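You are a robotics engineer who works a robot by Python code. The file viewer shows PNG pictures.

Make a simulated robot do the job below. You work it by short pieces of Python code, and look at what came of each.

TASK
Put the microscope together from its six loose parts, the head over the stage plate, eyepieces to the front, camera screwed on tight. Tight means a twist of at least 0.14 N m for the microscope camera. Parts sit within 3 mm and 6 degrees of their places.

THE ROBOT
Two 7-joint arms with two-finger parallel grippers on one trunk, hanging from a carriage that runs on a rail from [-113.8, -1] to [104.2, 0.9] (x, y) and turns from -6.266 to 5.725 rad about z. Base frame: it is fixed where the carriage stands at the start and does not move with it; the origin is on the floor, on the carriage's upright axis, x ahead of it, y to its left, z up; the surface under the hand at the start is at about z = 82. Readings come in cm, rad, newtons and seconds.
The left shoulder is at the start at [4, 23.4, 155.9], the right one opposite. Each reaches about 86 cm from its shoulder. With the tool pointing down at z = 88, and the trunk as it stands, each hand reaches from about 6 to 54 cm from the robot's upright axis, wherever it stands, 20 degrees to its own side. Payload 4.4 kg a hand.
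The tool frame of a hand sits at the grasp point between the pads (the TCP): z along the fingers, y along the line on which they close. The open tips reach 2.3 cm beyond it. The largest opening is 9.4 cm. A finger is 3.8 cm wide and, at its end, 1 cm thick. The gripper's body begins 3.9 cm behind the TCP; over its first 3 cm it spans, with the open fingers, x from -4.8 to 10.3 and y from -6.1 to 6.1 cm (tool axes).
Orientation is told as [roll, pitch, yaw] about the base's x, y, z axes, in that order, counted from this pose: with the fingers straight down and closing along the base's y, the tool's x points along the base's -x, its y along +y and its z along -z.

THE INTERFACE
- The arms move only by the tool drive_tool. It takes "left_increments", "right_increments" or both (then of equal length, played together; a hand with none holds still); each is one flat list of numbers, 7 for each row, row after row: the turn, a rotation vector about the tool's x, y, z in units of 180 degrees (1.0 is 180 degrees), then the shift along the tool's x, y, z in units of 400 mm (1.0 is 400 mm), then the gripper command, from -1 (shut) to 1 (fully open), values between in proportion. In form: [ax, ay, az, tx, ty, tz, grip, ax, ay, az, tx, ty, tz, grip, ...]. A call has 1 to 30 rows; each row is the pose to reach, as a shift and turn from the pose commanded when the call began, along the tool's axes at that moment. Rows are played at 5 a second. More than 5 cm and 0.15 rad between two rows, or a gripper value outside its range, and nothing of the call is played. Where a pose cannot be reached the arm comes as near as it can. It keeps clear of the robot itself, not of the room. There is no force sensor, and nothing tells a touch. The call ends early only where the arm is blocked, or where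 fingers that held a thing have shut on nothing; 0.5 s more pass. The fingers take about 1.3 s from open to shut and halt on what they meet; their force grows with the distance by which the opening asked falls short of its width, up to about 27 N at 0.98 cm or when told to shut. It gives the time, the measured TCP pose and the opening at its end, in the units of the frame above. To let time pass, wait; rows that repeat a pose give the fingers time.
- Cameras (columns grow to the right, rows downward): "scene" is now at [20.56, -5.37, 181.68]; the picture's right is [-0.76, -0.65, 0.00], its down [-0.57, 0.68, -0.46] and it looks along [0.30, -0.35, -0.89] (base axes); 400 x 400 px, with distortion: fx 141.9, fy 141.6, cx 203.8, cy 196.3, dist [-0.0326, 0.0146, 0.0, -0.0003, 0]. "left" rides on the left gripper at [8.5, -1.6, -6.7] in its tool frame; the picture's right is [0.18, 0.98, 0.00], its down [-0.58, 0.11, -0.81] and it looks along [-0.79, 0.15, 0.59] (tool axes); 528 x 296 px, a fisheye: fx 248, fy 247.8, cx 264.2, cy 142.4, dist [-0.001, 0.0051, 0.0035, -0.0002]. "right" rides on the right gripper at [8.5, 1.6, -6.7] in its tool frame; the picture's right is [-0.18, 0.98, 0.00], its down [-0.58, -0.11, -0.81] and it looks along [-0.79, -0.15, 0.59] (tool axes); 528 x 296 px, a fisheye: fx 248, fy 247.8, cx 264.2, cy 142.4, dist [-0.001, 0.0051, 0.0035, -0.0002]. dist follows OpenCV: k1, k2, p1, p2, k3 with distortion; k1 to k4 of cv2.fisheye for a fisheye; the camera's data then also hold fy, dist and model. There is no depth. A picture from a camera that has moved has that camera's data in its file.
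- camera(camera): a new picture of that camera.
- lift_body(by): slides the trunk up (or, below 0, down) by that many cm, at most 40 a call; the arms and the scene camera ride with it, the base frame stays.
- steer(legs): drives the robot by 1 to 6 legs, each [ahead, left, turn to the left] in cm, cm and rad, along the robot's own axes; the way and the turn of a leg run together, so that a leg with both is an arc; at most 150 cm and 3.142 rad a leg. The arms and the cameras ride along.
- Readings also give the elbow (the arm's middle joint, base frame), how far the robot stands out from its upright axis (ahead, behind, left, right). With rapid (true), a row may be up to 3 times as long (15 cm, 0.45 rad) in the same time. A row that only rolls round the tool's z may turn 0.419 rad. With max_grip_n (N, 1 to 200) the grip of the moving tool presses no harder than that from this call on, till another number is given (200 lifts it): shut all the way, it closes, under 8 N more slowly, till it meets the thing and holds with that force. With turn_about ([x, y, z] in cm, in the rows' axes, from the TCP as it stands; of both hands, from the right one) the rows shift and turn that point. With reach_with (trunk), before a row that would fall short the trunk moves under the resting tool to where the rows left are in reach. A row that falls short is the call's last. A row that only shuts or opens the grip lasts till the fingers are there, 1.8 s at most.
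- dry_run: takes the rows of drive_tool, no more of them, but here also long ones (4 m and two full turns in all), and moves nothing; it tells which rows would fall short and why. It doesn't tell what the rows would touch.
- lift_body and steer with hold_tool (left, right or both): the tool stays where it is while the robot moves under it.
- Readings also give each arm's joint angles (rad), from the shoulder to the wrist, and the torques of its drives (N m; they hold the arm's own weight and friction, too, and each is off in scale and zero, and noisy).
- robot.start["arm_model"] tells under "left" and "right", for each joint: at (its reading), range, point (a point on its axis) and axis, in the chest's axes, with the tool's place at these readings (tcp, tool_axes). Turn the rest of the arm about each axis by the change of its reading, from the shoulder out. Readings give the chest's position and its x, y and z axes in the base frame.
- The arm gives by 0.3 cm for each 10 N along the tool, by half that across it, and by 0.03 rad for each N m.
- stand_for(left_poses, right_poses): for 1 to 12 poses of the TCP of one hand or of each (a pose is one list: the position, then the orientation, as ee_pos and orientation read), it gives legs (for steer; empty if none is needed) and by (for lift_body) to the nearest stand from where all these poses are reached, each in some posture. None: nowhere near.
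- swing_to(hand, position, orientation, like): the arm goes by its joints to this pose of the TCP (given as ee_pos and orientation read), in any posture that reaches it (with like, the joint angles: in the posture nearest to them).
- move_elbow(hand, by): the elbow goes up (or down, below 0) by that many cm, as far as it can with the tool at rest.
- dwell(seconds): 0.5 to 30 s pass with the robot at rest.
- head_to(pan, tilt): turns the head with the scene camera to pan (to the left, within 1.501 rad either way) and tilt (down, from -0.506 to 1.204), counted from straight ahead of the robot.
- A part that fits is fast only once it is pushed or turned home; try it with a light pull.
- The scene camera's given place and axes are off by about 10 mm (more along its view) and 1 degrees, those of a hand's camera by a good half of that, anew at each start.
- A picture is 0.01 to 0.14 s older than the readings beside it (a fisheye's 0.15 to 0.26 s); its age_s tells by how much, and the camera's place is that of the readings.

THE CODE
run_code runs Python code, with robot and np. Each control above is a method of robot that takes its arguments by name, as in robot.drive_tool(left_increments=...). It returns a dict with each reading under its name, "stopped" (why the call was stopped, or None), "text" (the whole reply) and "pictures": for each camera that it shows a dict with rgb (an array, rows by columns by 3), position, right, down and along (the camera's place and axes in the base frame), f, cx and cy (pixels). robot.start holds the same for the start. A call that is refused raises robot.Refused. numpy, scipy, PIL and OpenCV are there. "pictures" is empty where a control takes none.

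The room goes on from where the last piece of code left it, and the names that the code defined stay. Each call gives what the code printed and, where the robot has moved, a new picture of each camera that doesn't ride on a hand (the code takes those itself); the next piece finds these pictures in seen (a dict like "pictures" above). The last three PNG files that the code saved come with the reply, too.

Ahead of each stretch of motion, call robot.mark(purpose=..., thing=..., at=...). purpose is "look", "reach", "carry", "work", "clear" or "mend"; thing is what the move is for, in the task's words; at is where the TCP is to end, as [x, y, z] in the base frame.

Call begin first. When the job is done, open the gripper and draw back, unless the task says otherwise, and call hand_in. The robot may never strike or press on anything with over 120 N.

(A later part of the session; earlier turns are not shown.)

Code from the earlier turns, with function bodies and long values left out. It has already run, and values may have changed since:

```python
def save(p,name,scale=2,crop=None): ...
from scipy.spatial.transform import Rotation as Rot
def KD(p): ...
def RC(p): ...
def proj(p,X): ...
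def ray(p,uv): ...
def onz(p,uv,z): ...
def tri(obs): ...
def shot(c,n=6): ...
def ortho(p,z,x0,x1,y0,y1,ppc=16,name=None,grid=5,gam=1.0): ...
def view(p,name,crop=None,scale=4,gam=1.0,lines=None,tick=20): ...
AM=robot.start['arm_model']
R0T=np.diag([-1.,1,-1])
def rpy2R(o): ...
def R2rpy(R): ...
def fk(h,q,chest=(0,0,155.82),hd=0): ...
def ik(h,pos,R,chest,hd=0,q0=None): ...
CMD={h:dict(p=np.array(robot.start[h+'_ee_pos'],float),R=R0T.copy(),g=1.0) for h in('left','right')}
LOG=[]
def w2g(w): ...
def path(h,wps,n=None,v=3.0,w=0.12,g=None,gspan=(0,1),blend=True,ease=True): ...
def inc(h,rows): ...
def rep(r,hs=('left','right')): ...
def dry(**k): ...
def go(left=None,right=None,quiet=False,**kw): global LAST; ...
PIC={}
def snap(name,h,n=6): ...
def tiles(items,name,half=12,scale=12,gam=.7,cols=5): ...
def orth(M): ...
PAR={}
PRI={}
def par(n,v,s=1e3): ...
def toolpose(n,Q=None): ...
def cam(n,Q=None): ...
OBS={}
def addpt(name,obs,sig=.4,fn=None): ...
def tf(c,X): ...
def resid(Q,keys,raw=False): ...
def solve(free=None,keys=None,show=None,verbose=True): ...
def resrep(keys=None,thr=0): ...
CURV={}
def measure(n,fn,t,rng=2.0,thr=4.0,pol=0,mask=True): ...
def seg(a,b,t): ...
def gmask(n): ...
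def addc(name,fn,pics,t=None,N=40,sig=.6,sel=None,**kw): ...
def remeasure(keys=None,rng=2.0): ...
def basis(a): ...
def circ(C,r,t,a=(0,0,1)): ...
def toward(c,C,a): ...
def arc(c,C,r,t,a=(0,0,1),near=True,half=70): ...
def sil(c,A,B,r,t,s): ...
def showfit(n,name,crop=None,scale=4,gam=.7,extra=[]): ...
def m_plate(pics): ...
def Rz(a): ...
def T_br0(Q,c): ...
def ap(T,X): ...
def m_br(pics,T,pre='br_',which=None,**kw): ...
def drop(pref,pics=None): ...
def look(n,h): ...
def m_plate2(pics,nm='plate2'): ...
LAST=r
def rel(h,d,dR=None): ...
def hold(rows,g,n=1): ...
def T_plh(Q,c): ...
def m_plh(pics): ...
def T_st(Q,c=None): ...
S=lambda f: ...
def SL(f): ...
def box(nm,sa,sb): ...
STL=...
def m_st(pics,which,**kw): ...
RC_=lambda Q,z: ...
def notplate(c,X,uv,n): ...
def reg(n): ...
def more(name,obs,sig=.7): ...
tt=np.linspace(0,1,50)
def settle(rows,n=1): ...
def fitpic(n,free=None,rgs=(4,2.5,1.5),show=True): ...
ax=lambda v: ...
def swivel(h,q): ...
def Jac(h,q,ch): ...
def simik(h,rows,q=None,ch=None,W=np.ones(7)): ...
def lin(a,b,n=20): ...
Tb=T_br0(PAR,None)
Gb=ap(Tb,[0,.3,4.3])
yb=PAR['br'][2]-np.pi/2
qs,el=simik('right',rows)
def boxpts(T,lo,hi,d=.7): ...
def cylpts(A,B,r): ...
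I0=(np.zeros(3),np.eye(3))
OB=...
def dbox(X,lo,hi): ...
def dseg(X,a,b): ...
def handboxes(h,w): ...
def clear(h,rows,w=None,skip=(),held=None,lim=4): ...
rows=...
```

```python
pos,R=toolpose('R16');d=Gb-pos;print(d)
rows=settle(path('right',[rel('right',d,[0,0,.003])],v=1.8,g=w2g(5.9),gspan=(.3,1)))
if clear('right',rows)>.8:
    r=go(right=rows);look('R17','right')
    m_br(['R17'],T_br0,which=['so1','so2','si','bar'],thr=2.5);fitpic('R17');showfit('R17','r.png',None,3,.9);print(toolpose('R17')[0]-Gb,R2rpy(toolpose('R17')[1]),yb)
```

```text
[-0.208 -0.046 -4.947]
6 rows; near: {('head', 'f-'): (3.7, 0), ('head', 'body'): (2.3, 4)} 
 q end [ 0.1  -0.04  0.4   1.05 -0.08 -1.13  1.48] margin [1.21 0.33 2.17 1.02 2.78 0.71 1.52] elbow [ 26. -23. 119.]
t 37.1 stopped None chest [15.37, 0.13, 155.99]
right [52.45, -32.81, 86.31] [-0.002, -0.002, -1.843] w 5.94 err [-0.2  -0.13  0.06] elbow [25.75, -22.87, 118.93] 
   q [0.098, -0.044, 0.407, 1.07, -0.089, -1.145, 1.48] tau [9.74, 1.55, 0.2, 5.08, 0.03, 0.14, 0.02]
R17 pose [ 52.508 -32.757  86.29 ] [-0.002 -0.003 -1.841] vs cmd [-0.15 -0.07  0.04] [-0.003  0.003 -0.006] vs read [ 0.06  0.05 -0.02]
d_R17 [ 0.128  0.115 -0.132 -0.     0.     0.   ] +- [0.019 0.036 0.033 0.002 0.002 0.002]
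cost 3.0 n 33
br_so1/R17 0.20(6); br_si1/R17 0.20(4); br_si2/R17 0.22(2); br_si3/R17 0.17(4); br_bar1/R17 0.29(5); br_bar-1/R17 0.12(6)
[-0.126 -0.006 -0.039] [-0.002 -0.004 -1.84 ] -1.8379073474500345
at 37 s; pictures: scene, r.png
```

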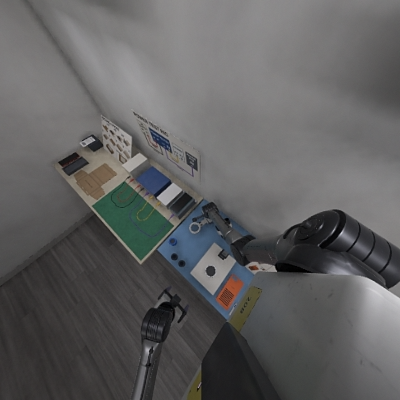

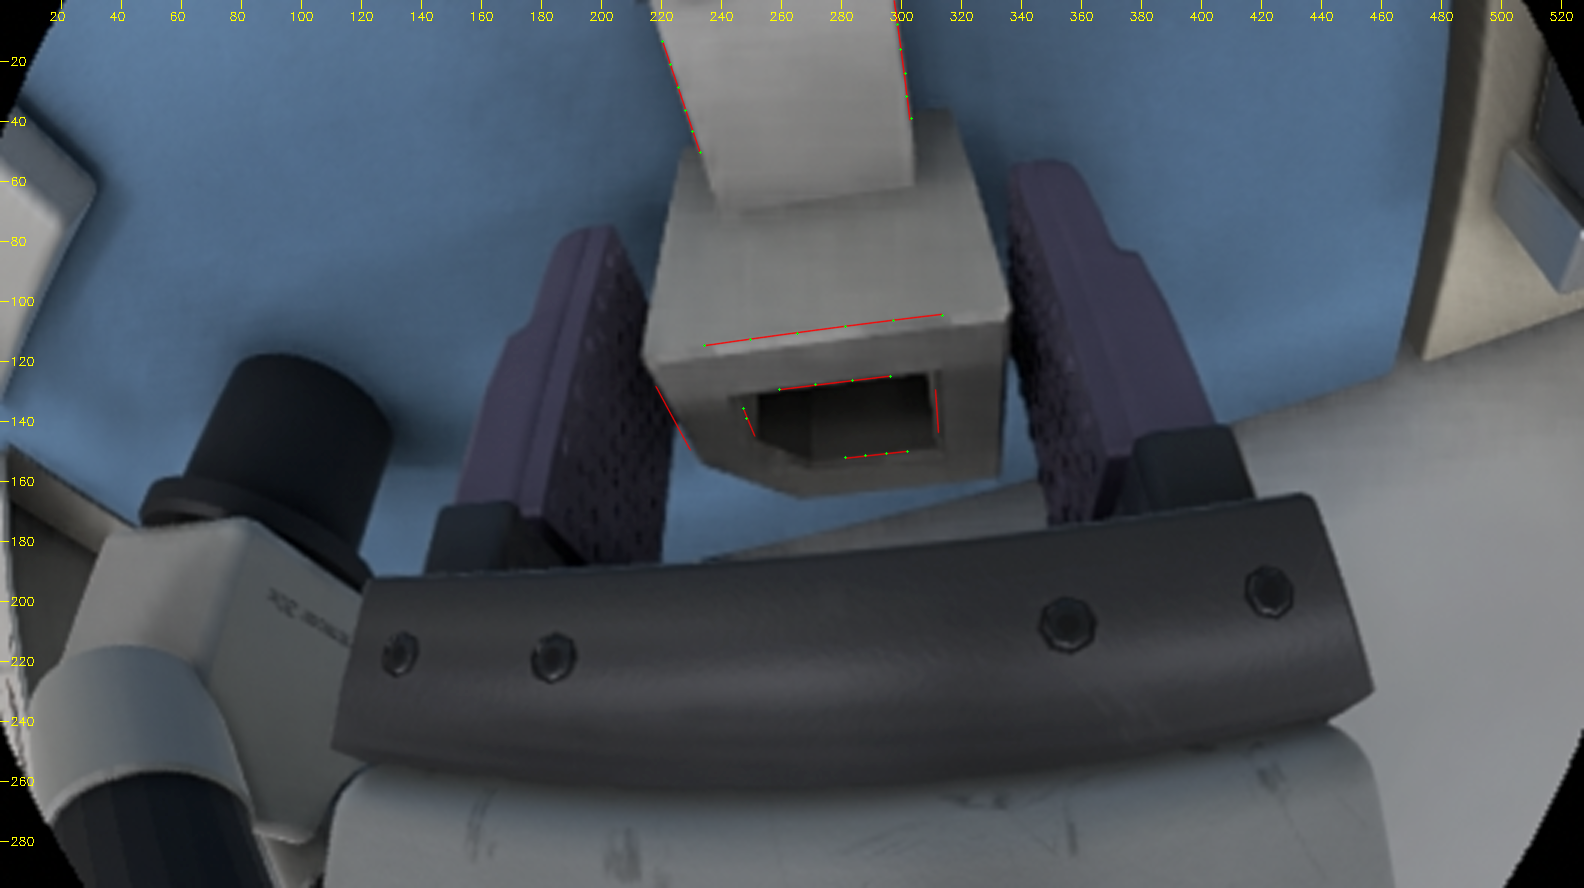

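```python
p,R=rel('right',[.1,-.03,0])
r=go(right=[(p,R,CMD['right']['g']),(p,R,-1.),(p,R,-1.)],max_grip_n=200);look('R18','right')
m_br(['R18'],T_br0,which=['so1','so2','si','bar'],thr=2.5);fitpic('R18')
# bracket in hand
pos,R=toolpose('R18');Tb=T_br0(PAR,None);BH0=(R.T@(Tb[0]-pos),R.T@Tb[1]);print(BH0)
par('brh',np.zeros(6),np.r_[[.05]*3,[.01,.004,.004]])
def T_brh(Q,c,nm='brh'):
    P,R=c['T'];Rl=BH0[1]@Rot.from_rotvec(Q[nm][3:]).as_matrix();piv=np.array([0,.3,3.4])
    return P+R@(BH0[0]+BH0[1]@(piv+Q[nm][:3])-Rl@piv),R@Rl
BRP=np.vstack([boxpts(I0,[-2.35,-1.95,0],[2.35,1.95,4.75]),boxpts(I0,[-1.5,2,0],[1.5,7.7,3]),cylpts([0,11.53,0],[0,11.53,1.95],3.9)])
Ts=T_st(PAR)
def tool_for(Tobj,H): R=Tobj[1]@H[1].T;return Tobj[0]-R@H[0],R
pre=tool_for((ap(Ts,[0,0,19.2]),Ts[1]),BH0);print(pre[0],R2rpy(pre[1]))
rows=settle(path('right',[rel('right',[.3,1.2,7]),([49,-22,102],[0,0,-1.72]),([37,-19.6,107.6],[0,0,-1.6]),pre],v=2.6),2)
print(clear('right',rows,w=4.7,held=ap(BH0,BRP)));dry(right=rows)
```

```text
t 38.6 stopped None chest [15.37, 0.13, 155.99]
right [52.6, -32.75, 86.28] [-0.001, -0.002, -1.838] w 4.65 err [-0.15 -0.04  0.03] elbow [25.75, -22.87, 118.93] 
   q [0.099, -0.044, 0.405, 1.068, -0.089, -1.143, 1.477] tau [9.44, 1.12, 0.04, 5.7, -0.39, 0.37, 0.27]
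R18 pose [ 52.569 -32.637  86.319] [-0.002 -0.003 -1.835] vs cmd [-0.18  0.08  0.07] [-0.003  0.002 -0.001] vs read [-0.03  0.11  0.04]
d_R18 [ 0.103 -0.067 -0.169 -0.    -0.    -0.001] +- [0.02  0.047 0.042 0.002 0.002 0.002]
cost 3.1 n 26
br_so1/R18 0.23(5); br_si0/R18 0.37(4); br_si1/R18 0.18(4); br_si3/R18 0.08(4); br_bar-1/R18 0.33(3)
(array([-0.198,  0.074,  4.255]), array([[-0.002,  1.   , -0.003],
       [ 1.   ,  0.002, -0.001],
       [-0.001, -0.003, -1.   ]]))
[ 30.353 -19.604 107.182] [-0.001 -0.003 -1.565]
24 rows; near: {('head', 'body'): (2.4, 0), ('head', 'f-'): (2.7, 7), ('head', 'held'): (3.9, 8), ('post', 'f-'): (3.1, 19), ('post', 'held'): (1.1, 20), ('post', 'f+'): (3.2, 23)} 
 q end [-0.7  -0.32  0.07  2.3  -0.2  -1.56  1.31] margin [0.45 0.08 2.16 0.21 2.62 0.32 1.53] elbow [ -1. -12. 127.]
1.1
every row is in reach
at 39 s; pictures: scene
```

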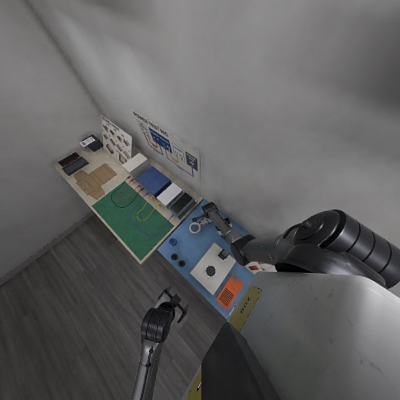

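```python
def onplane(c,uv,P,n):
    d=ray(c,uv);t=((np.array(P)-c['position'])@n)/(d@n);return c['position']+d*t[:,None]
def loc(T,X): return (np.array(X)-T[0])@T[1]
for yy in(.5,.65): print(loc(Ts,onplane(cam('R8'),[(24.7,244),(57,256.8)],ap(Ts,[0,yy,0]),Ts[1][:,1])))
rows=settle(path('right',[rel('right',[.3,1.2,7]),([49,-22,102.5],[0,0,-1.72]),([37,-19.6,108.6],[0,0,-1.6]),(pre[0]+[0,0,.3],pre[1])],v=2.6),2)
robot.mark(purpose='carry',thing='head bracket',at=[30.35,-19.6,98.95])
r=go(right=rows);look('R19','right');look('L19','left')
m_br(['R19'],T_brh,pre='brh_',which=['so1','so2','si','bar'],thr=2.5);fitpic('R19',['brh'],rgs=(2.5,1.5))
c=cam('R19');showfit('R19','r.png',None,3,.9,extra=[STL[k](PAR,c,tt) for k in('bback','bback2','bright','bleft')]);view(PIC['L19'],'l.png',(150,60,300,210),7,.8,tick=10)
```

```text
[[-0.956  0.5   17.896]
 [ 1.092  0.5   17.879]]
[[-1.029  0.65  17.9  ]
 [ 0.994  0.65  17.883]]
t 43.5 stopped None chest [15.37, 0.14, 155.97]
right [30.38, -19.62, 107.49] [-0.003, -0.006, -1.572] w 4.65 err [ 0.03 -0.02  0.01] elbow [-2.31, -17.22, 125.84] 
   q [-0.709, -0.157, -0.035, 2.314, -0.148, -1.606, 1.491] tau [-3.97, -3.41, -0.77, 7.46, 0.07, 0.07, 0.08]
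R19 pose [ 30.216 -19.419 107.421] [-0.003 -0.007 -1.568] vs cmd [-0.14  0.19 -0.06] [-0.003  0.002 -0.003] vs read [-0.16  0.2  -0.07]
L19 pose [ 35.601  11.067 108.137] [-0.    -0.26  -1.569] vs cmd [0.03 0.05 0.12] [-0.     0.     0.001] vs read [-0.01  0.21  0.14]
brh [-0.079  0.003 -0.001  0.004 -0.     0.   ] +- [0.014 0.032 0.026 0.006 0.004 0.003]
cost 3.2 n 29
brh_so1/R19 0.13(4); brh_si1/R19 0.17(4); brh_si2/R19 0.47(2); brh_si3/R19 0.27(3); brh_bar1/R19 0.32(4); brh_bar-1/R19 0.29(6)
at 44 s; pictures: scene, r.png, l.png
```

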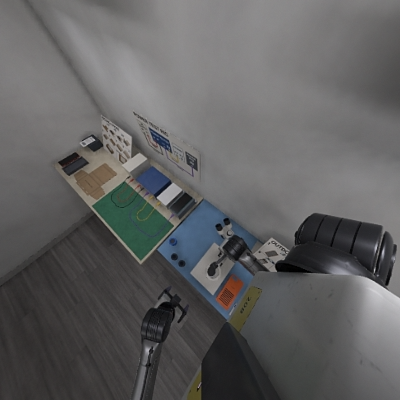

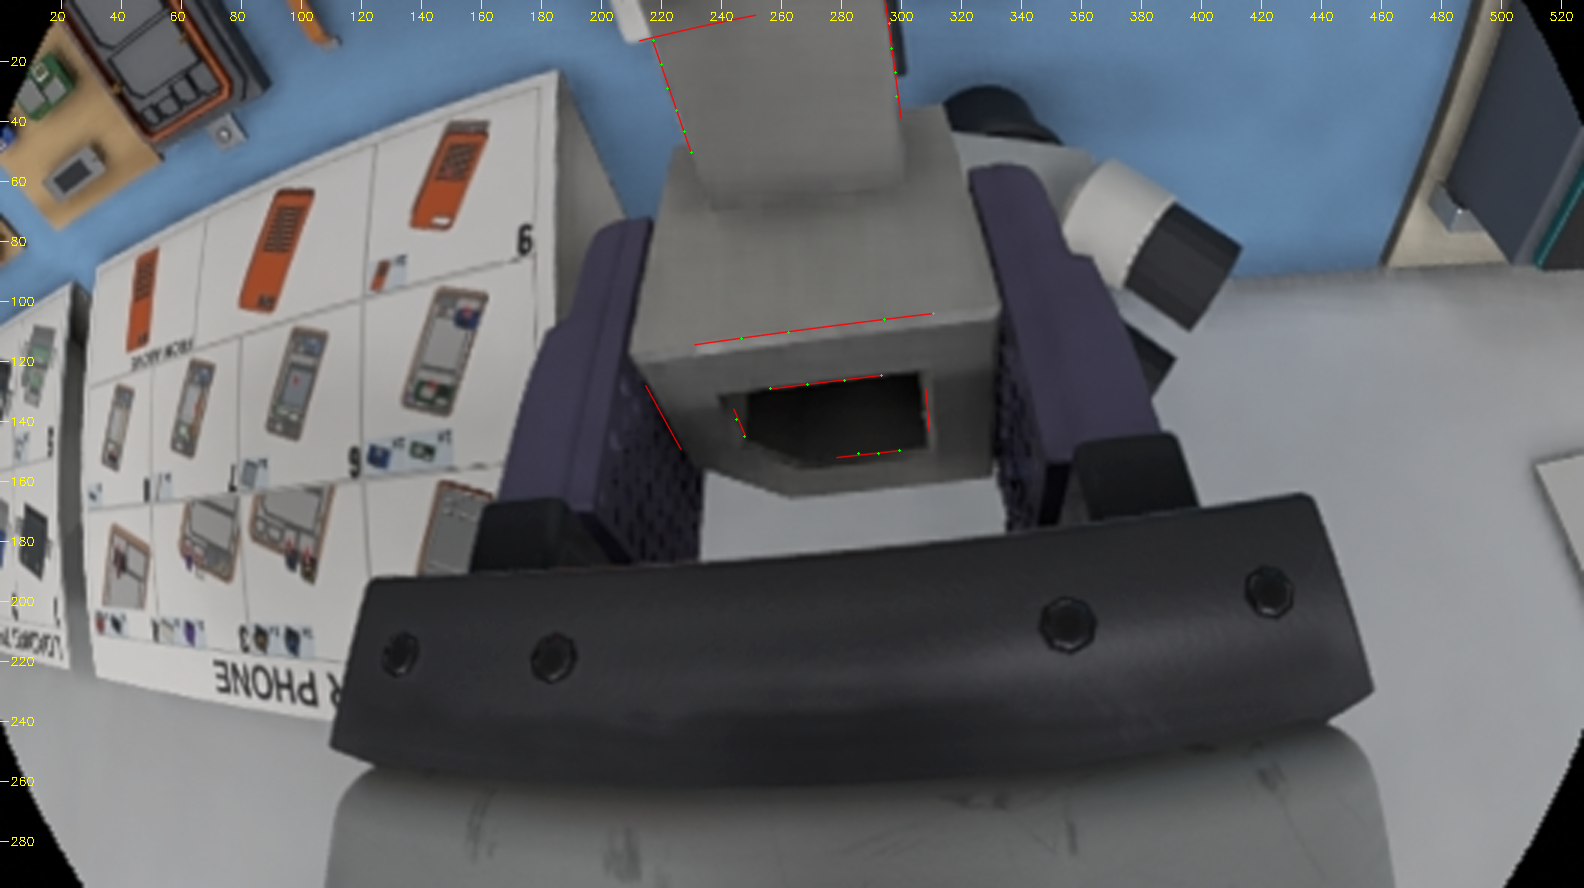

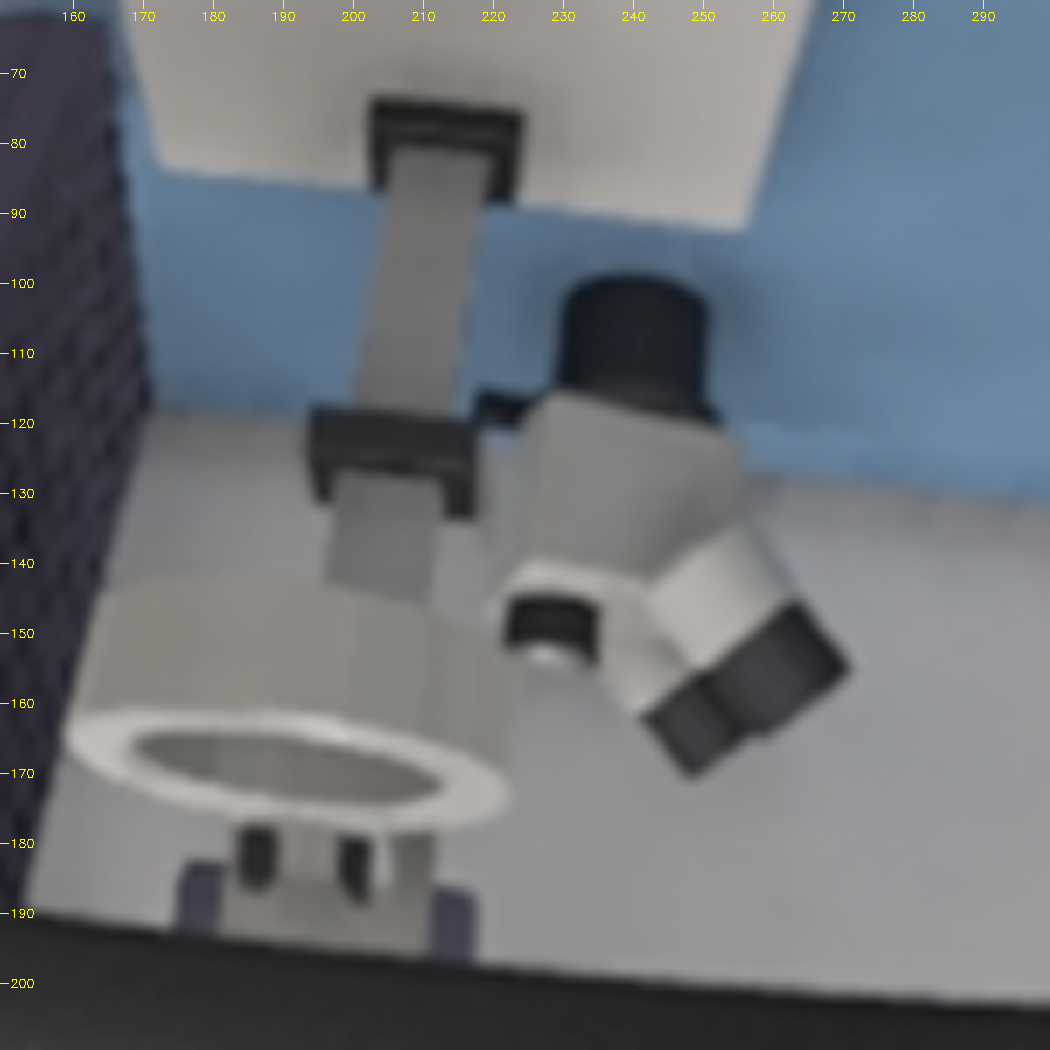

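```python
par('hd',[36.6,-31.7,-1.79]);par('tube',[3.1,6.0,14.25,.70]);par('tubr',[1.75,1.4,2.6]);par('barrel',[2.6,4.4,3.3]);par('port',[-1.5,13.6,1.25]);par('port2',[1.45,13.0])
def T_hd0(Q,c=None): return np.array([*Q['hd'][:2],Q['zt'][0]]),Rz(Q['hd'][2])
def tube(Q,T,s,d=0):
    a=np.array([0,np.sin(Q['tube'][3]),np.cos(Q['tube'][3])]);return ap(T,np.array([s*Q['tube'][0],Q['tube'][1],Q['tube'][2]])-d*a),T[1]@a
def HDL(T):
    D={}
    for s,nm in((-1,'A'),(1,'B')):
        D['t%s_out'%nm]=lambda Q,c,t,s=s:arc(c,tube(Q,T(Q,c),s)[0],Q['tubr'][0],t,tube(Q,T(Q,c),s)[1],near=False,half=85)
        D['t%s_outn'%nm]=lambda Q,c,t,s=s:arc(c,tube(Q,T(Q,c),s)[0],Q['tubr'][0],t,tube(Q,T(Q,c),s)[1],near=True,half=60)
        D['t%s_in'%nm]=lambda Q,c,t,s=s:circ(tube(Q,T(Q,c),s)[0],Q['tubr'][1],t,tube(Q,T(Q,c),s)[1])
        D['t%s_root'%nm]=lambda Q,c,t,s=s:arc(c,tube(Q,T(Q,c),s,Q['tubr'][2])[0],Q['tubr'][0],t,tube(Q,T(Q,c),s)[1],near=True,half=55)
        for k in(1,-1): D['t%s_s%d'%(nm,k)]=lambda Q,c,t,s=s,k=k:sil(c,tube(Q,T(Q,c),s,2.2)[0],tube(Q,T(Q,c),s,.3)[0],Q['tubr'][0],t,k)
    D['b_bot']=lambda Q,c,t:arc(c,T(Q,c)[0],Q['barrel'][0],t,T(Q,c)[1][:,2],half=60)
    D['f_bot']=lambda Q,c,t:arc(c,ap(T(Q,c),[0,0,Q['barrel'][1]]),Q['barrel'][2],t,T(Q,c)[1][:,2],half=80)
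    for k in(1,-1):
        D['b_s%d'%k]=lambda Q,c,t,k=k:sil(c,ap(T(Q,c),[0,0,.8]),ap(T(Q,c),[0,0,2.6]),Q['barrel'][0],t,k)
        D['p_s%d'%k]=lambda Q,c,t,k=k:sil(c,ap(T(Q,c),[0,Q['port'][0],11.6]),ap(T(Q,c),[0,Q['port'][0],12.8]),Q['port2'][0],t,k)
    D['p_top']=lambda Q,c,t:circ(ap(T(Q,c),[0,Q['port'][0],Q['port'][1]]),Q['port'][2],t,T(Q,c)[1][:,2])
    D['p_root']=lambda Q,c,t:arc(c,ap(T(Q,c),[0,Q['port'][0],Q['port2'][1]]),Q['port'][2],t,T(Q,c)[1][:,2],half=75)
    return D
def m_hd(pics,which,T=T_hd0,pre='hd_',**kw):
    D=HDL(T)
    for k in which.split(): addc(pre+k,D[k],pics,N=6 if '_s' in k else 16,**kw)
m_hd(['R16'],'tA_out tA_in tA_root tA_s1 tA_s-1 b_s1 b_s-1',thr=2.5)
m_hd(['R0'],'tA_out tA_in tA_s1 tA_s-1 tB_out tB_in tB_s1 tB_s-1',thr=2.5)
m_hd(['R1'],'tA_outn tA_s1 tA_s-1 tB_out tB_s1 tB_s-1 p_s1 p_s-1 p_root')
m_hd(['R8'],'tA_out tA_s1 tA_s-1');m_hd(['R17'],'b_s1 b_s-1 tA_root');m_hd(['R19'],'tA_outn tA_s1 tA_s-1')
m_hd(['L1','L19'],'b_s1 b_s-1 p_s1 p_s-1 tA_s1 tB_s-1')
K=[k for k in CURV if k[0].startswith('hd_')];FH=['hd','tube','tubr','barrel','port','port2']
for n in FH: PRI[n]=(PAR[n].copy(),np.ones_like(PAR[n])*.5)
for rg in(6,4,2.5): remeasure(K,rg);solve(FH,[k for k in K if k in OBS],verbose=rg<3)
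resrep([k for k in K if k in OBS],.4)
D=HDL(T_hd0);ex=lambda n:[(D[k](PAR,cam(n),tt),(0,255,255)) for k in('b_bot','f_bot','p_top')]
showfit('R16','a.png',(0,60,180,280),5,.7,ex('R16'));showfit('R1','b.png',(40,0,160,110),8,.7,ex('R1'));showfit('L19','c.png',(205,85,290,185),9,.7,ex('L19'))
```

```text
hd [ 36.924 -31.738  -1.816] +- [0.025 0.012 0.002]
tube [ 3.1    5.861 14.226  0.8  ] +- [0.008 0.028 0.012 0.005]
tubr [1.907 1.753 3.212] +- [0.008 0.017 0.024]
barrel [2.624 4.4   3.3  ] +- [0.016 0.5   0.5  ]
port [-1.765 13.6    1.253] +- [0.031 0.5   0.051]
port2 [ 1.571 13.296] +- [0.018 0.072]
cost 84.4 n 341
hd_tA_out/R16 1.49(11); hd_tA_in/R16 1.21(11); hd_tA_root/R16 0.74(16); hd_tA_s1/R16 0.67(5); hd_b_s1/R16 1.23(6); hd_tA_in/R0 0.66(12); hd_tB_in/R0 0.56(14); hd_tA_outn/R1 1.57(15); hd_tA_s1/R8 1.04(6); hd_b_s1/R17 0.42(6); hd_b_s-1/R17 1.64(3); hd_tA_root/R17 1.18(14); hd_p_s-1/L1 0.83(6); hd_p_s-1/L19 0.62(6)
at 44 s; pictures: a.png, b.png, c.png
```

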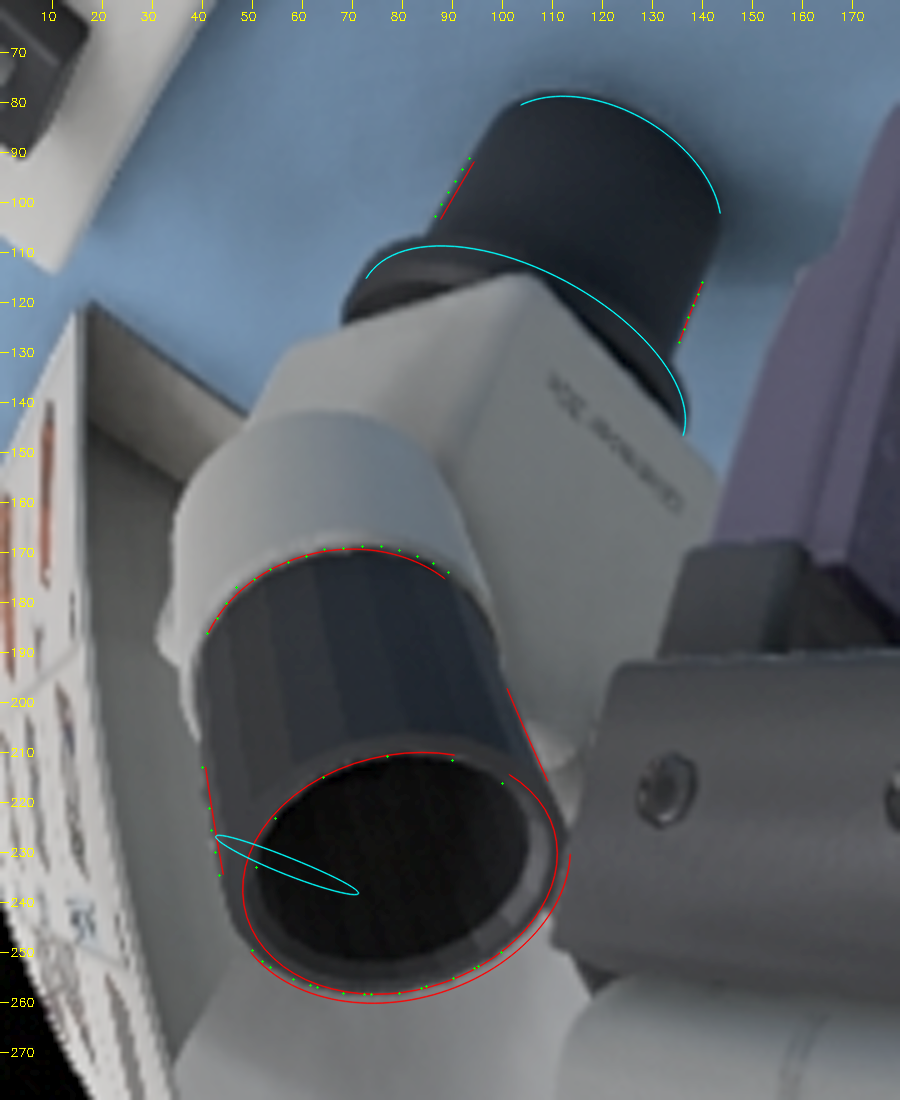

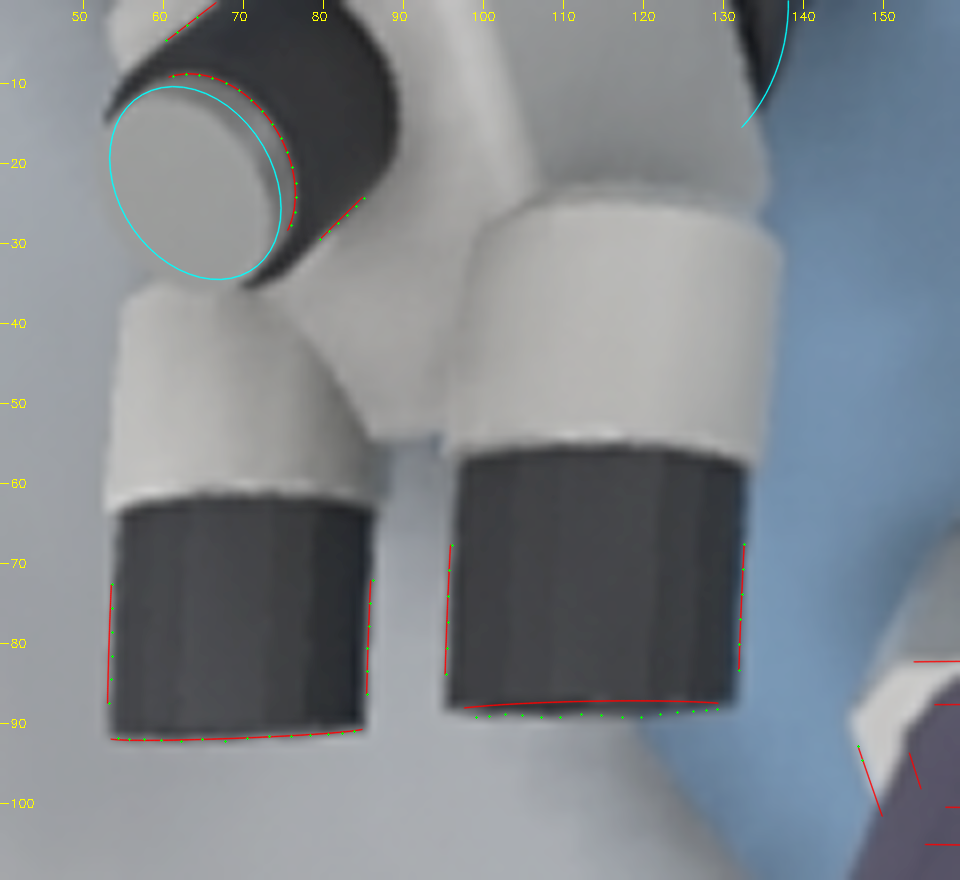

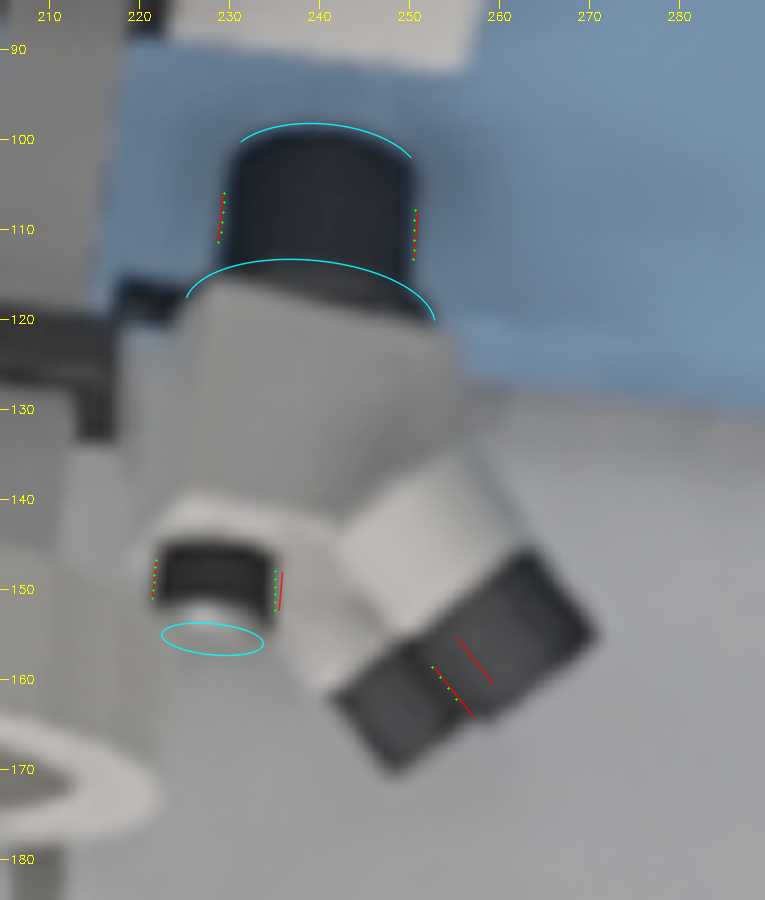

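```python
drop('hd_tA_outn',['R1']);drop('hd_tA_root');drop('hd_tA_s1',['L1','L19','R8']);drop('hd_tB_s-1',['L1','L19']);drop('plt')
m_hd(['R1'],'tA_out');m_hd(['L1','L19'],'tA_s-1 tB_s1 b_bot');m_hd(['R16','R17'],'b_bot');m_hd(['R19'],'b_bot',sel=lambda c,X,uv,n:uv[:,0]>318)
PAR['tubr'][1]=1.52;PAR['tubr'][0]=1.87
par('matx',[65.15,65.3]);addc('mat_r',lambda Q,c,t:seg([Q['matx'][0],4,Q['zt'][0]],[Q['matx'][1],-42,Q['zt'][0]],t),['R2','R1','R16','R17','R19','R6','R5'],N=30,sig=1.2,sel=lambda c,X,uv,n:X[:,1]<-11)
m_st(['L19'],['cfb','cfl','ffb','bback2','bright','pfl0','pfr0'],thr=2.5)
m_st(['R16'],['bback'],thr=2.5)
addpt('p_b2',dict(R19=(208.3,13.8)),.6,S(lambda Q:[-Q['base'][0],Q['base'][1],0]));addpt('p_c5',dict(R19=(301.6,24.6)),.6,S(lambda Q:[Q['col'][0],-Q['col'][1],Q['col'][3]]))
def T_in(n,f=None,nm='brh'): return lambda Q,c:(f or T_brh)(Q,dict(T=toolpose(n,Q)),nm)
m_br(['L19'],T_in('R19'),pre='brh_',which=['r'],thr=2.5)
K=[k for k in CURV if k[0].startswith('hd_') and '_in' not in k[0]]+[k for k in CURV if k[1] in('L19',)]
for k in [k for k in OBS if k[0].startswith('hd_') and '_in' in k[0]]: del OBS[k]
for rg in(3,2): remeasure(K,rg);solve(FH+['d_R16','d_R17','d_R19','d_L19','brh'],verbose=False)
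remeasure(rng=1.3);solve(verbose=False);remeasure(rng=1.2);solve(show=FH+['d_R16','d_R17','d_R19','d_L19','brh','m_left','m_right','st','matx','zt','br','sk','brd','post']);resrep([k for k in OBS if k[1] in('R19','L19','R16','R17')])
Ts=T_st(PAR);T=T_in('R19')(PAR,None);print('socket in stand',loc(Ts,T[0]),Rot.from_matrix(Ts[1].T@T[1]).as_rotvec(),'tool-cmd',toolpose('R19')[0]-CMD['right']['p'])
showfit('R16','a.png',(0,0,180,280),4,.7);showfit('R19','b.png',(195,0,495,135),5,.7);showfit('L19','c.png',(150,60,290,200),7,.8)
```

```text
m_left [ 0.018 -0.138  0.245 -0.01  -0.005 -0.006] +- [0.048 0.03  0.058 0.001 0.002 0.002]
m_right [-0.349 -0.504 -0.117  0.001 -0.     0.009] +- [0.034 0.023 0.049 0.001 0.001 0.002]
zt [82.029] +- [0.056]
br [ 52.595 -32.912  -0.269] +- [0.047 0.049 0.002]
brd [11.526  1.932  2.747  3.861] +- [0.027 0.024 0.008 0.01 ]
sk [4.755 2.345 1.943 1.322 0.91 ] +- [0.025 0.015 0.01  0.01  0.008]
st [ 30.41  -19.756  83.825   0.004] +- [0.04  0.047 0.057 0.002]
post [ 1.308  0.895 17.31 ] +- [0.005 0.026 0.035]
d_R16 [0.081 0.013 0.015 0.001 0.001 0.003] +- [0.054 0.052 0.039 0.002 0.002 0.002]
d_R17 [ 0.028  0.142  0.006 -0.     0.001 -0.002] +- [0.054 0.053 0.04  0.002 0.002 0.002]
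brh [-0.06   0.025  0.001  0.015  0.001 -0.001] +- [0.021 0.037 0.04  0.004 0.003 0.003]
d_R19 [ 0.009 -0.108 -0.104  0.002  0.     0.001] +- [0.051 0.066 0.055 0.002 0.002 0.002]
d_L19 [ 0.013  0.084 -0.041 -0.001  0.     0.   ] +- [0.062 0.092 0.073 0.002 0.002 0.002]
hd [ 36.861 -31.702  -1.814] +- [0.051 0.045 0.003]
tube [ 3.098  5.803 14.186  0.781] +- [0.011 0.034 0.036 0.007]
tubr [1.898 1.446 2.6  ] +- [0.009 0.029 0.5  ]
barrel [2.66 4.4  3.3 ] +- [0.014 0.5   0.5  ]
port [-1.783 13.6    1.258] +- [0.034 0.5   0.049]
port2 [ 1.564 13.24 ] +- [0.018 0.08 ]
matx [64.882 65.414] +- [0.14  0.093]
cost 264.1 n 3127
p_b2/R19 [0.2 0.3]; p_c5/R19 [1.  0.2]; br_so1/R16 0.39(6); br_so2/R16 0.44(4); br_so3/R16 0.16(6); br_si0/R16 0.20(4); br_si1/R16 0.26(4); br_si2/R16 0.19(4); br_si3/R16 0.25(4); br_so1/R17 0.06(4); br_si1/R17 0.21(4); br_si2/R17 0.41(3); br_si3/R17 0.17(4); br_bar1/R17 0.29(5); br_bar-1/R17 0.18(6); brh_so1/R19 0.30(4); brh_si1/R19 0.20(4); brh_si2/R19 0.69(2); brh_si3/R19 0.21(4); brh_bar1/R19 0.35(4); brh_bar-1/R19 0.31(6); hd_tA_out/R16 0.16(11); hd_tA_in/R16 1.03(6); hd_tA_s1/R16 0.35(6); hd_b_s1/R16 0.34(6); hd_b_s-1/R16 0.08(6); hd_b_s1/R17 0.04(6); hd_b_s-1/R17 0.44(3); hd_tA_outn/R19 0.37(16); hd_tA_s1/R19 0.10(6); hd_tA_s-1/R19 0.16(6); hd_b_s1/L19 0.36(6); hd_b_s-1/L19 0.25(6); hd_p_s1/L19 0.12(6); hd_p_s-1/L19 0.39(6); hd_tA_s-1/L19 0.15(6); hd_tB_s1/L19 0.53(6); hd_b_bot/L19 0.15(16); hd_b_bot/R16 0.12(16); hd_b_bot/R17 0.33(16); hd_b_bot/R19 0.10(10); mat_r/R17 0.16(6); mat_r/R19 0.34(12); st_cfb/L19 0.25(6); st_cfl/L19 0.12(6); st_ffb/L19 0.09(6); st_bback2/L19 0.12(10); st_bright/L19 0.24(10); st_pfl0/L19 0.19(10); st_pfr0/L19 0.33(9); st_bback/R16 0.08(10); brh_rin/L19 0.52(36); brh_rout/L19 0.62(28)
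socket in stand [-0.186  0.088 19.235] [ 0.014  0.003 -0.003] tool-cmd [-0.128  0.078 -0.164]
at 44 s; pictures: a.png, b.png, c.png
```

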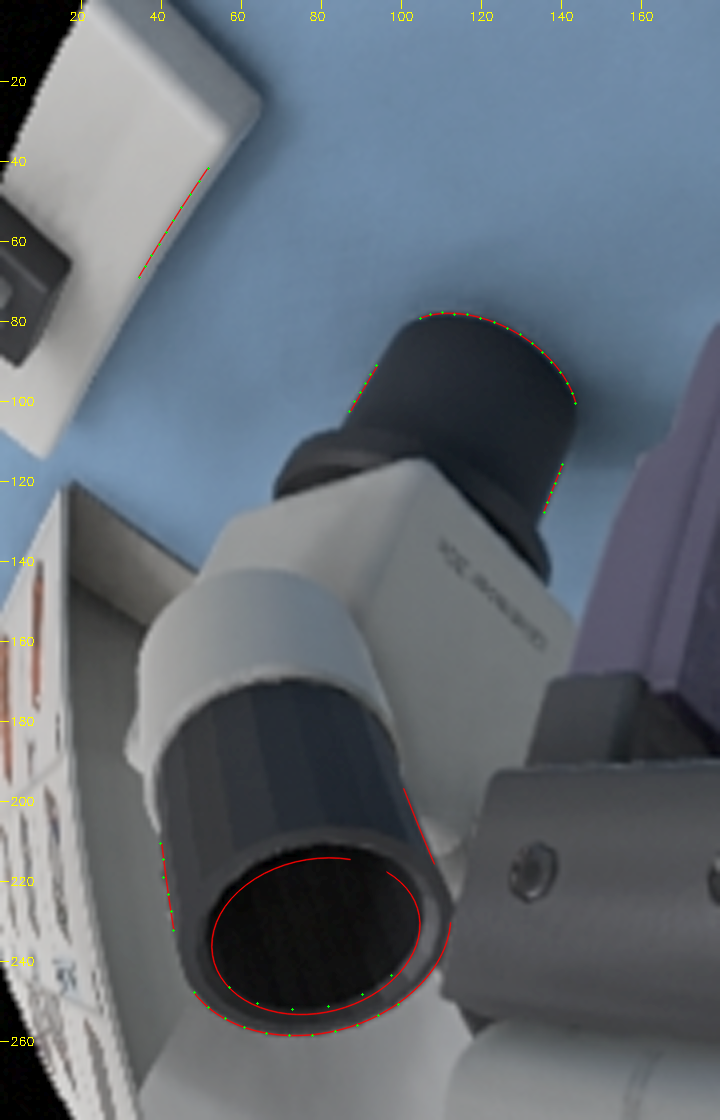

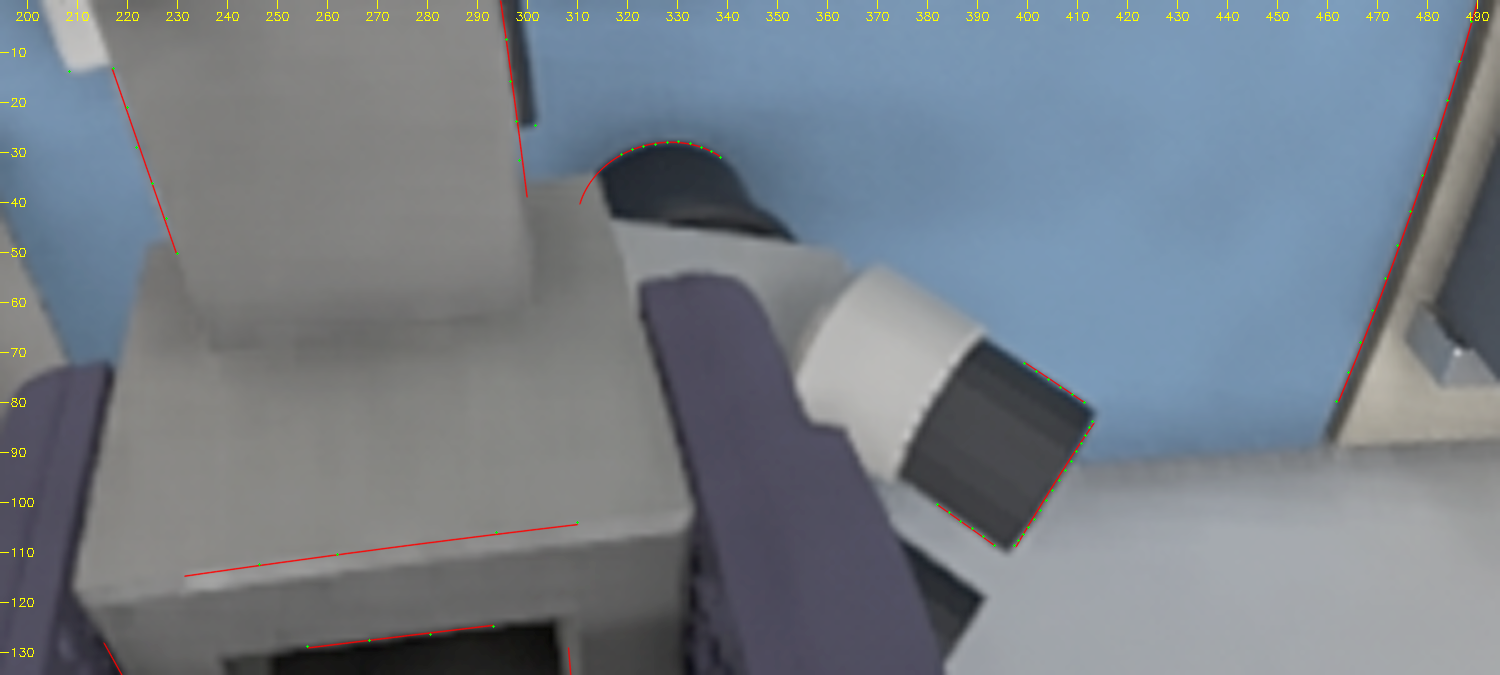

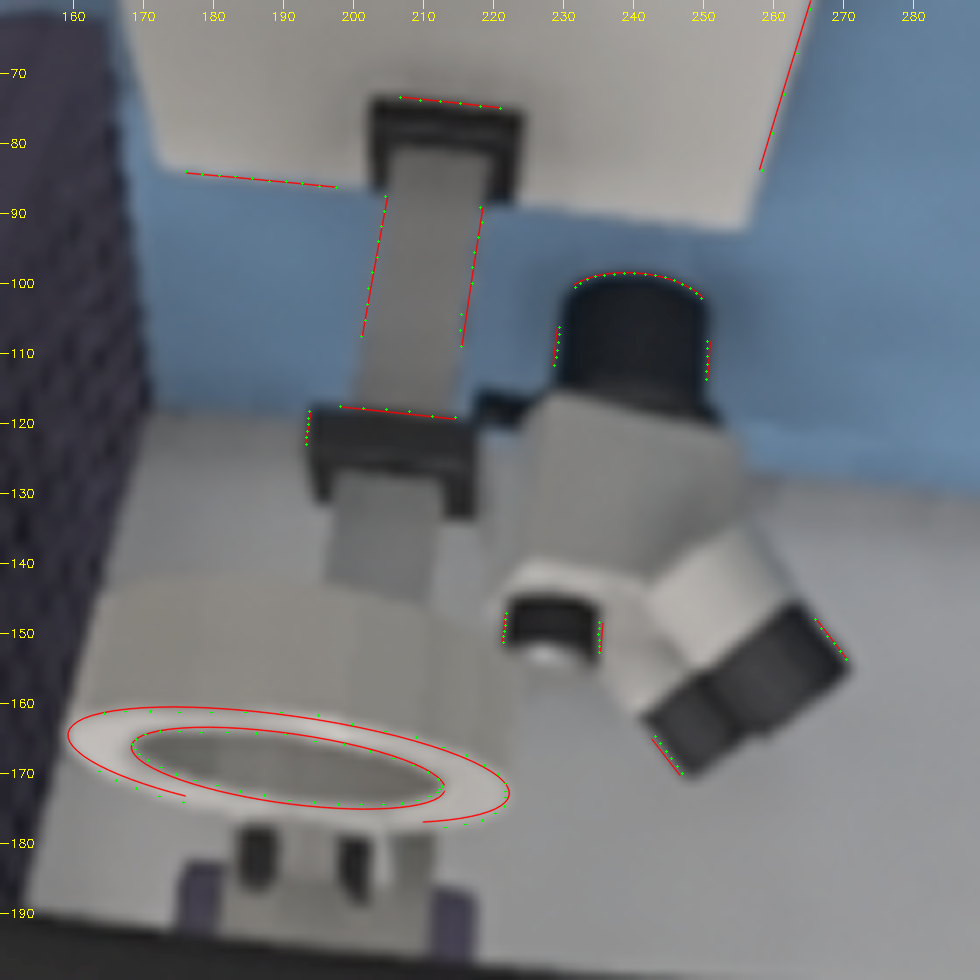

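```python
drop('st_bback',['R16'])
TAU0={}
def tare(h): TAU0[h]=np.array(LAST[h+'_joint torques'])
def wrench(h):
    q=np.array(LAST[h+'_joint angles']);_,_,J=Jac(h,q,LAST['chest position']);dt=np.array(LAST[h+'_joint torques'])-TAU0[h]
    sg=np.array([.4,.4,.25,.3,.12,.12,.08]);A=np.vstack([J.T/sg[:,None],np.diag([1/30]*3+[1/.4]*3)]);w=-np.linalg.lstsq(A,np.r_[dt/sg,np.zeros(6)],rcond=None)[0]
    print('  on tool: F',w[:3].round(1),'M',w[3:].round(2));return w
tare('right')
R=rel('right',[0,0,0],[.001,-.002,.003])[1];p=CMD['right']['p']+[.17,-.1,0]
r=go(right=settle(path('right',[(p+[0,0,-.7],R),(p+[0,0,-2.05],R)],v=.8)));w=wrench('right')
look('R20','right');look('L20','left')
view(PIC['R20'],'b.png',(175,0,475,175),5,.7);view(PIC['L20'],'c.png',(150,60,290,200),7,.8)
```

```text
t 44.9 stopped None chest [15.37, 0.14, 155.96]
right [30.43, -19.61, 105.37] [0.003, -0.005, -1.564] w 4.65 err [-0.09  0.09 -0.06] elbow [-2.02, -17.6, 125.71] 
   q [-0.7, -0.143, -0.031, 2.25, -0.134, -1.545, 1.497] tau [-3.79, -2.39, -0.45, 7.26, 0.26, 0.22, 0.13]
  on tool: F [-0.5  1.6  1.4] M [-0.36  0.08  0.02]
R20 pose [ 30.359 -19.478 105.288] [ 0.004 -0.006 -1.56 ] vs cmd [-0.16  0.23 -0.14] [-0.004 -0.003  0.002] vs read [-0.07  0.13 -0.08]
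L20 pose [ 35.602  11.067 108.157] [-0.    -0.26  -1.569] vs cmd [0.03 0.05 0.14] [-0.     0.     0.002] vs read [0.03 0.09 0.16]
at 45 s; pictures: scene, b.png, c.png
```

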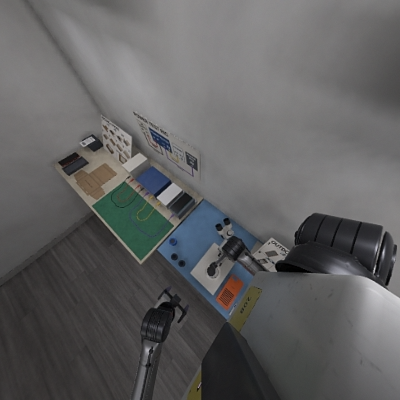

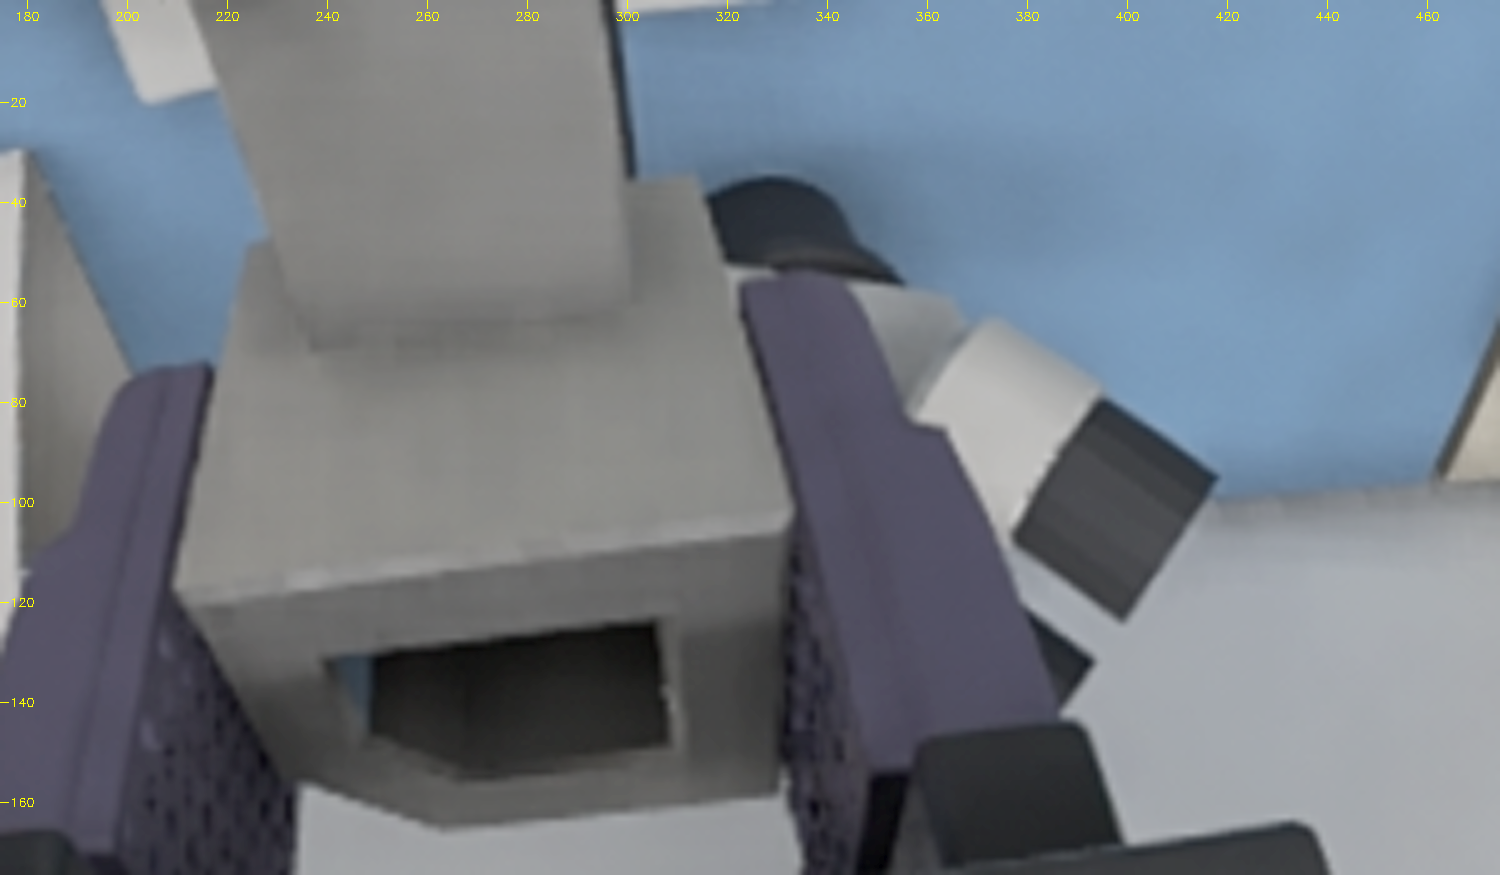

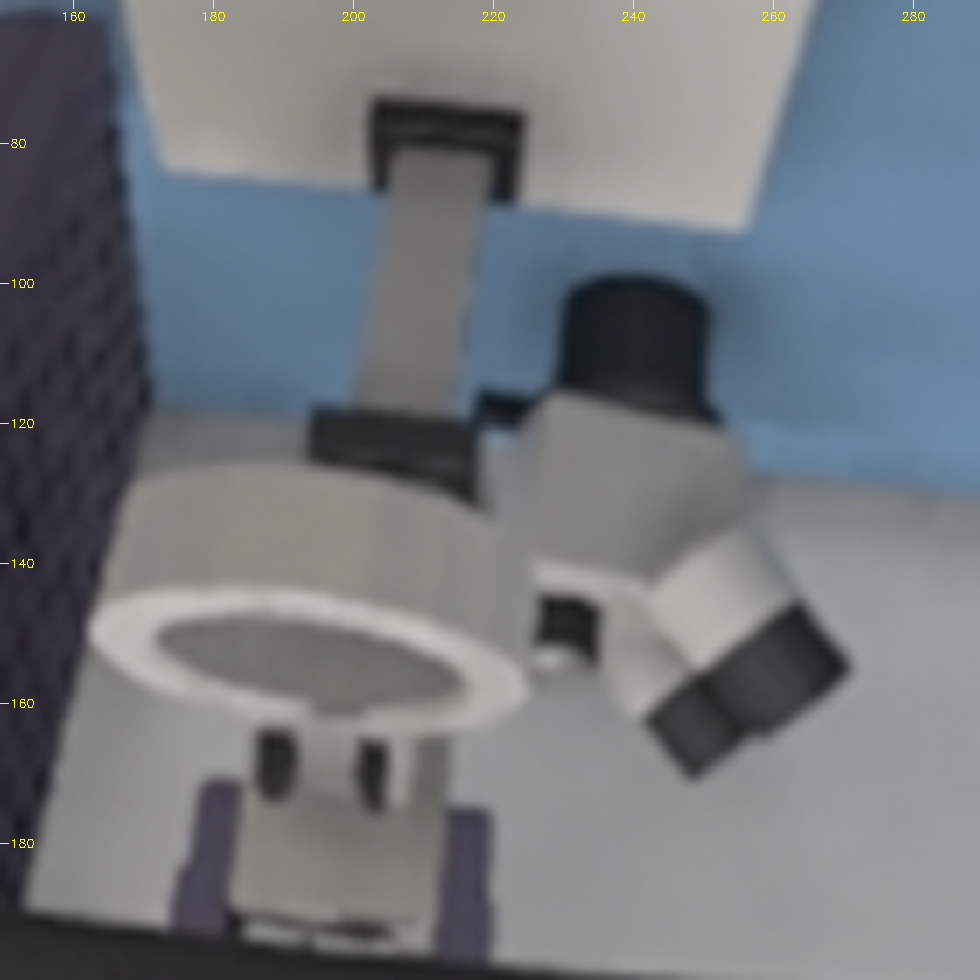

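```python
r=go(right=path('right',[rel('right',[0,.03,-1.6])],v=1.0));w=wrench('right')
if w[2]<12 and not r['stopped']:
    r=go(right=settle(path('right',[rel('right',[np.clip(w[0]*.015,-.1,.1),np.clip(w[1]*.015,-.1,.1),-4.4])],v=1.0)));w=wrench('right')
look('R21','right');look('L21','left')
view(PIC['R21'],'b.png',(175,0,475,195),5,.7);view(PIC['L21'],'c.png',(150,60,290,200),7,.8)
```

```text
t 46.3 stopped None chest [15.39, 0.12, 155.95]
right [30.31, -19.55, 103.89] [0.007, -0.006, -1.564] w 4.65 err [-0.21  0.12  0.06] elbow [-1.86, -18.09, 125.28] 
   q [-0.696, -0.143, -0.026, 2.199, -0.133, -1.496, 1.499] tau [-4.75, -3.8, -1.4, 6.77, 0.31, -0.09, 0.16]
  on tool: F [ 1.3 -1.8  1.2] M [0.05 0.06 0.07]
t 48.2 stopped None chest [15.37, 0.14, 155.99]
right [30.49, -19.64, 99.36] [0.002, -0.004, -1.562] w 4.65 err [-0.05  0.06 -0.07] elbow [-1.05, -18.49, 124.68] 
   q [-0.665, -0.129, -0.012, 2.049, -0.117, -1.381, 1.513] tau [-3.37, -2.69, -0.5, 7.24, 0.06, 0.1, 0.12]
  on tool: F [-1.5  1.   1.4] M [-0.11 -0.19  0.02]
R21 pose [ 30.316 -19.591  99.301] [ 0.001 -0.005 -1.559] vs cmd [-0.23  0.11 -0.13] [-0.003 -0.     0.002] vs read [-0.17  0.05 -0.06]
L21 pose [ 35.601  11.078 108.135] [-0.    -0.26  -1.569] vs cmd [0.03 0.06 0.12] [0.    0.    0.001] vs read [0.03 0.09 0.16]
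at 48 s; pictures: scene, b.png, c.png
```

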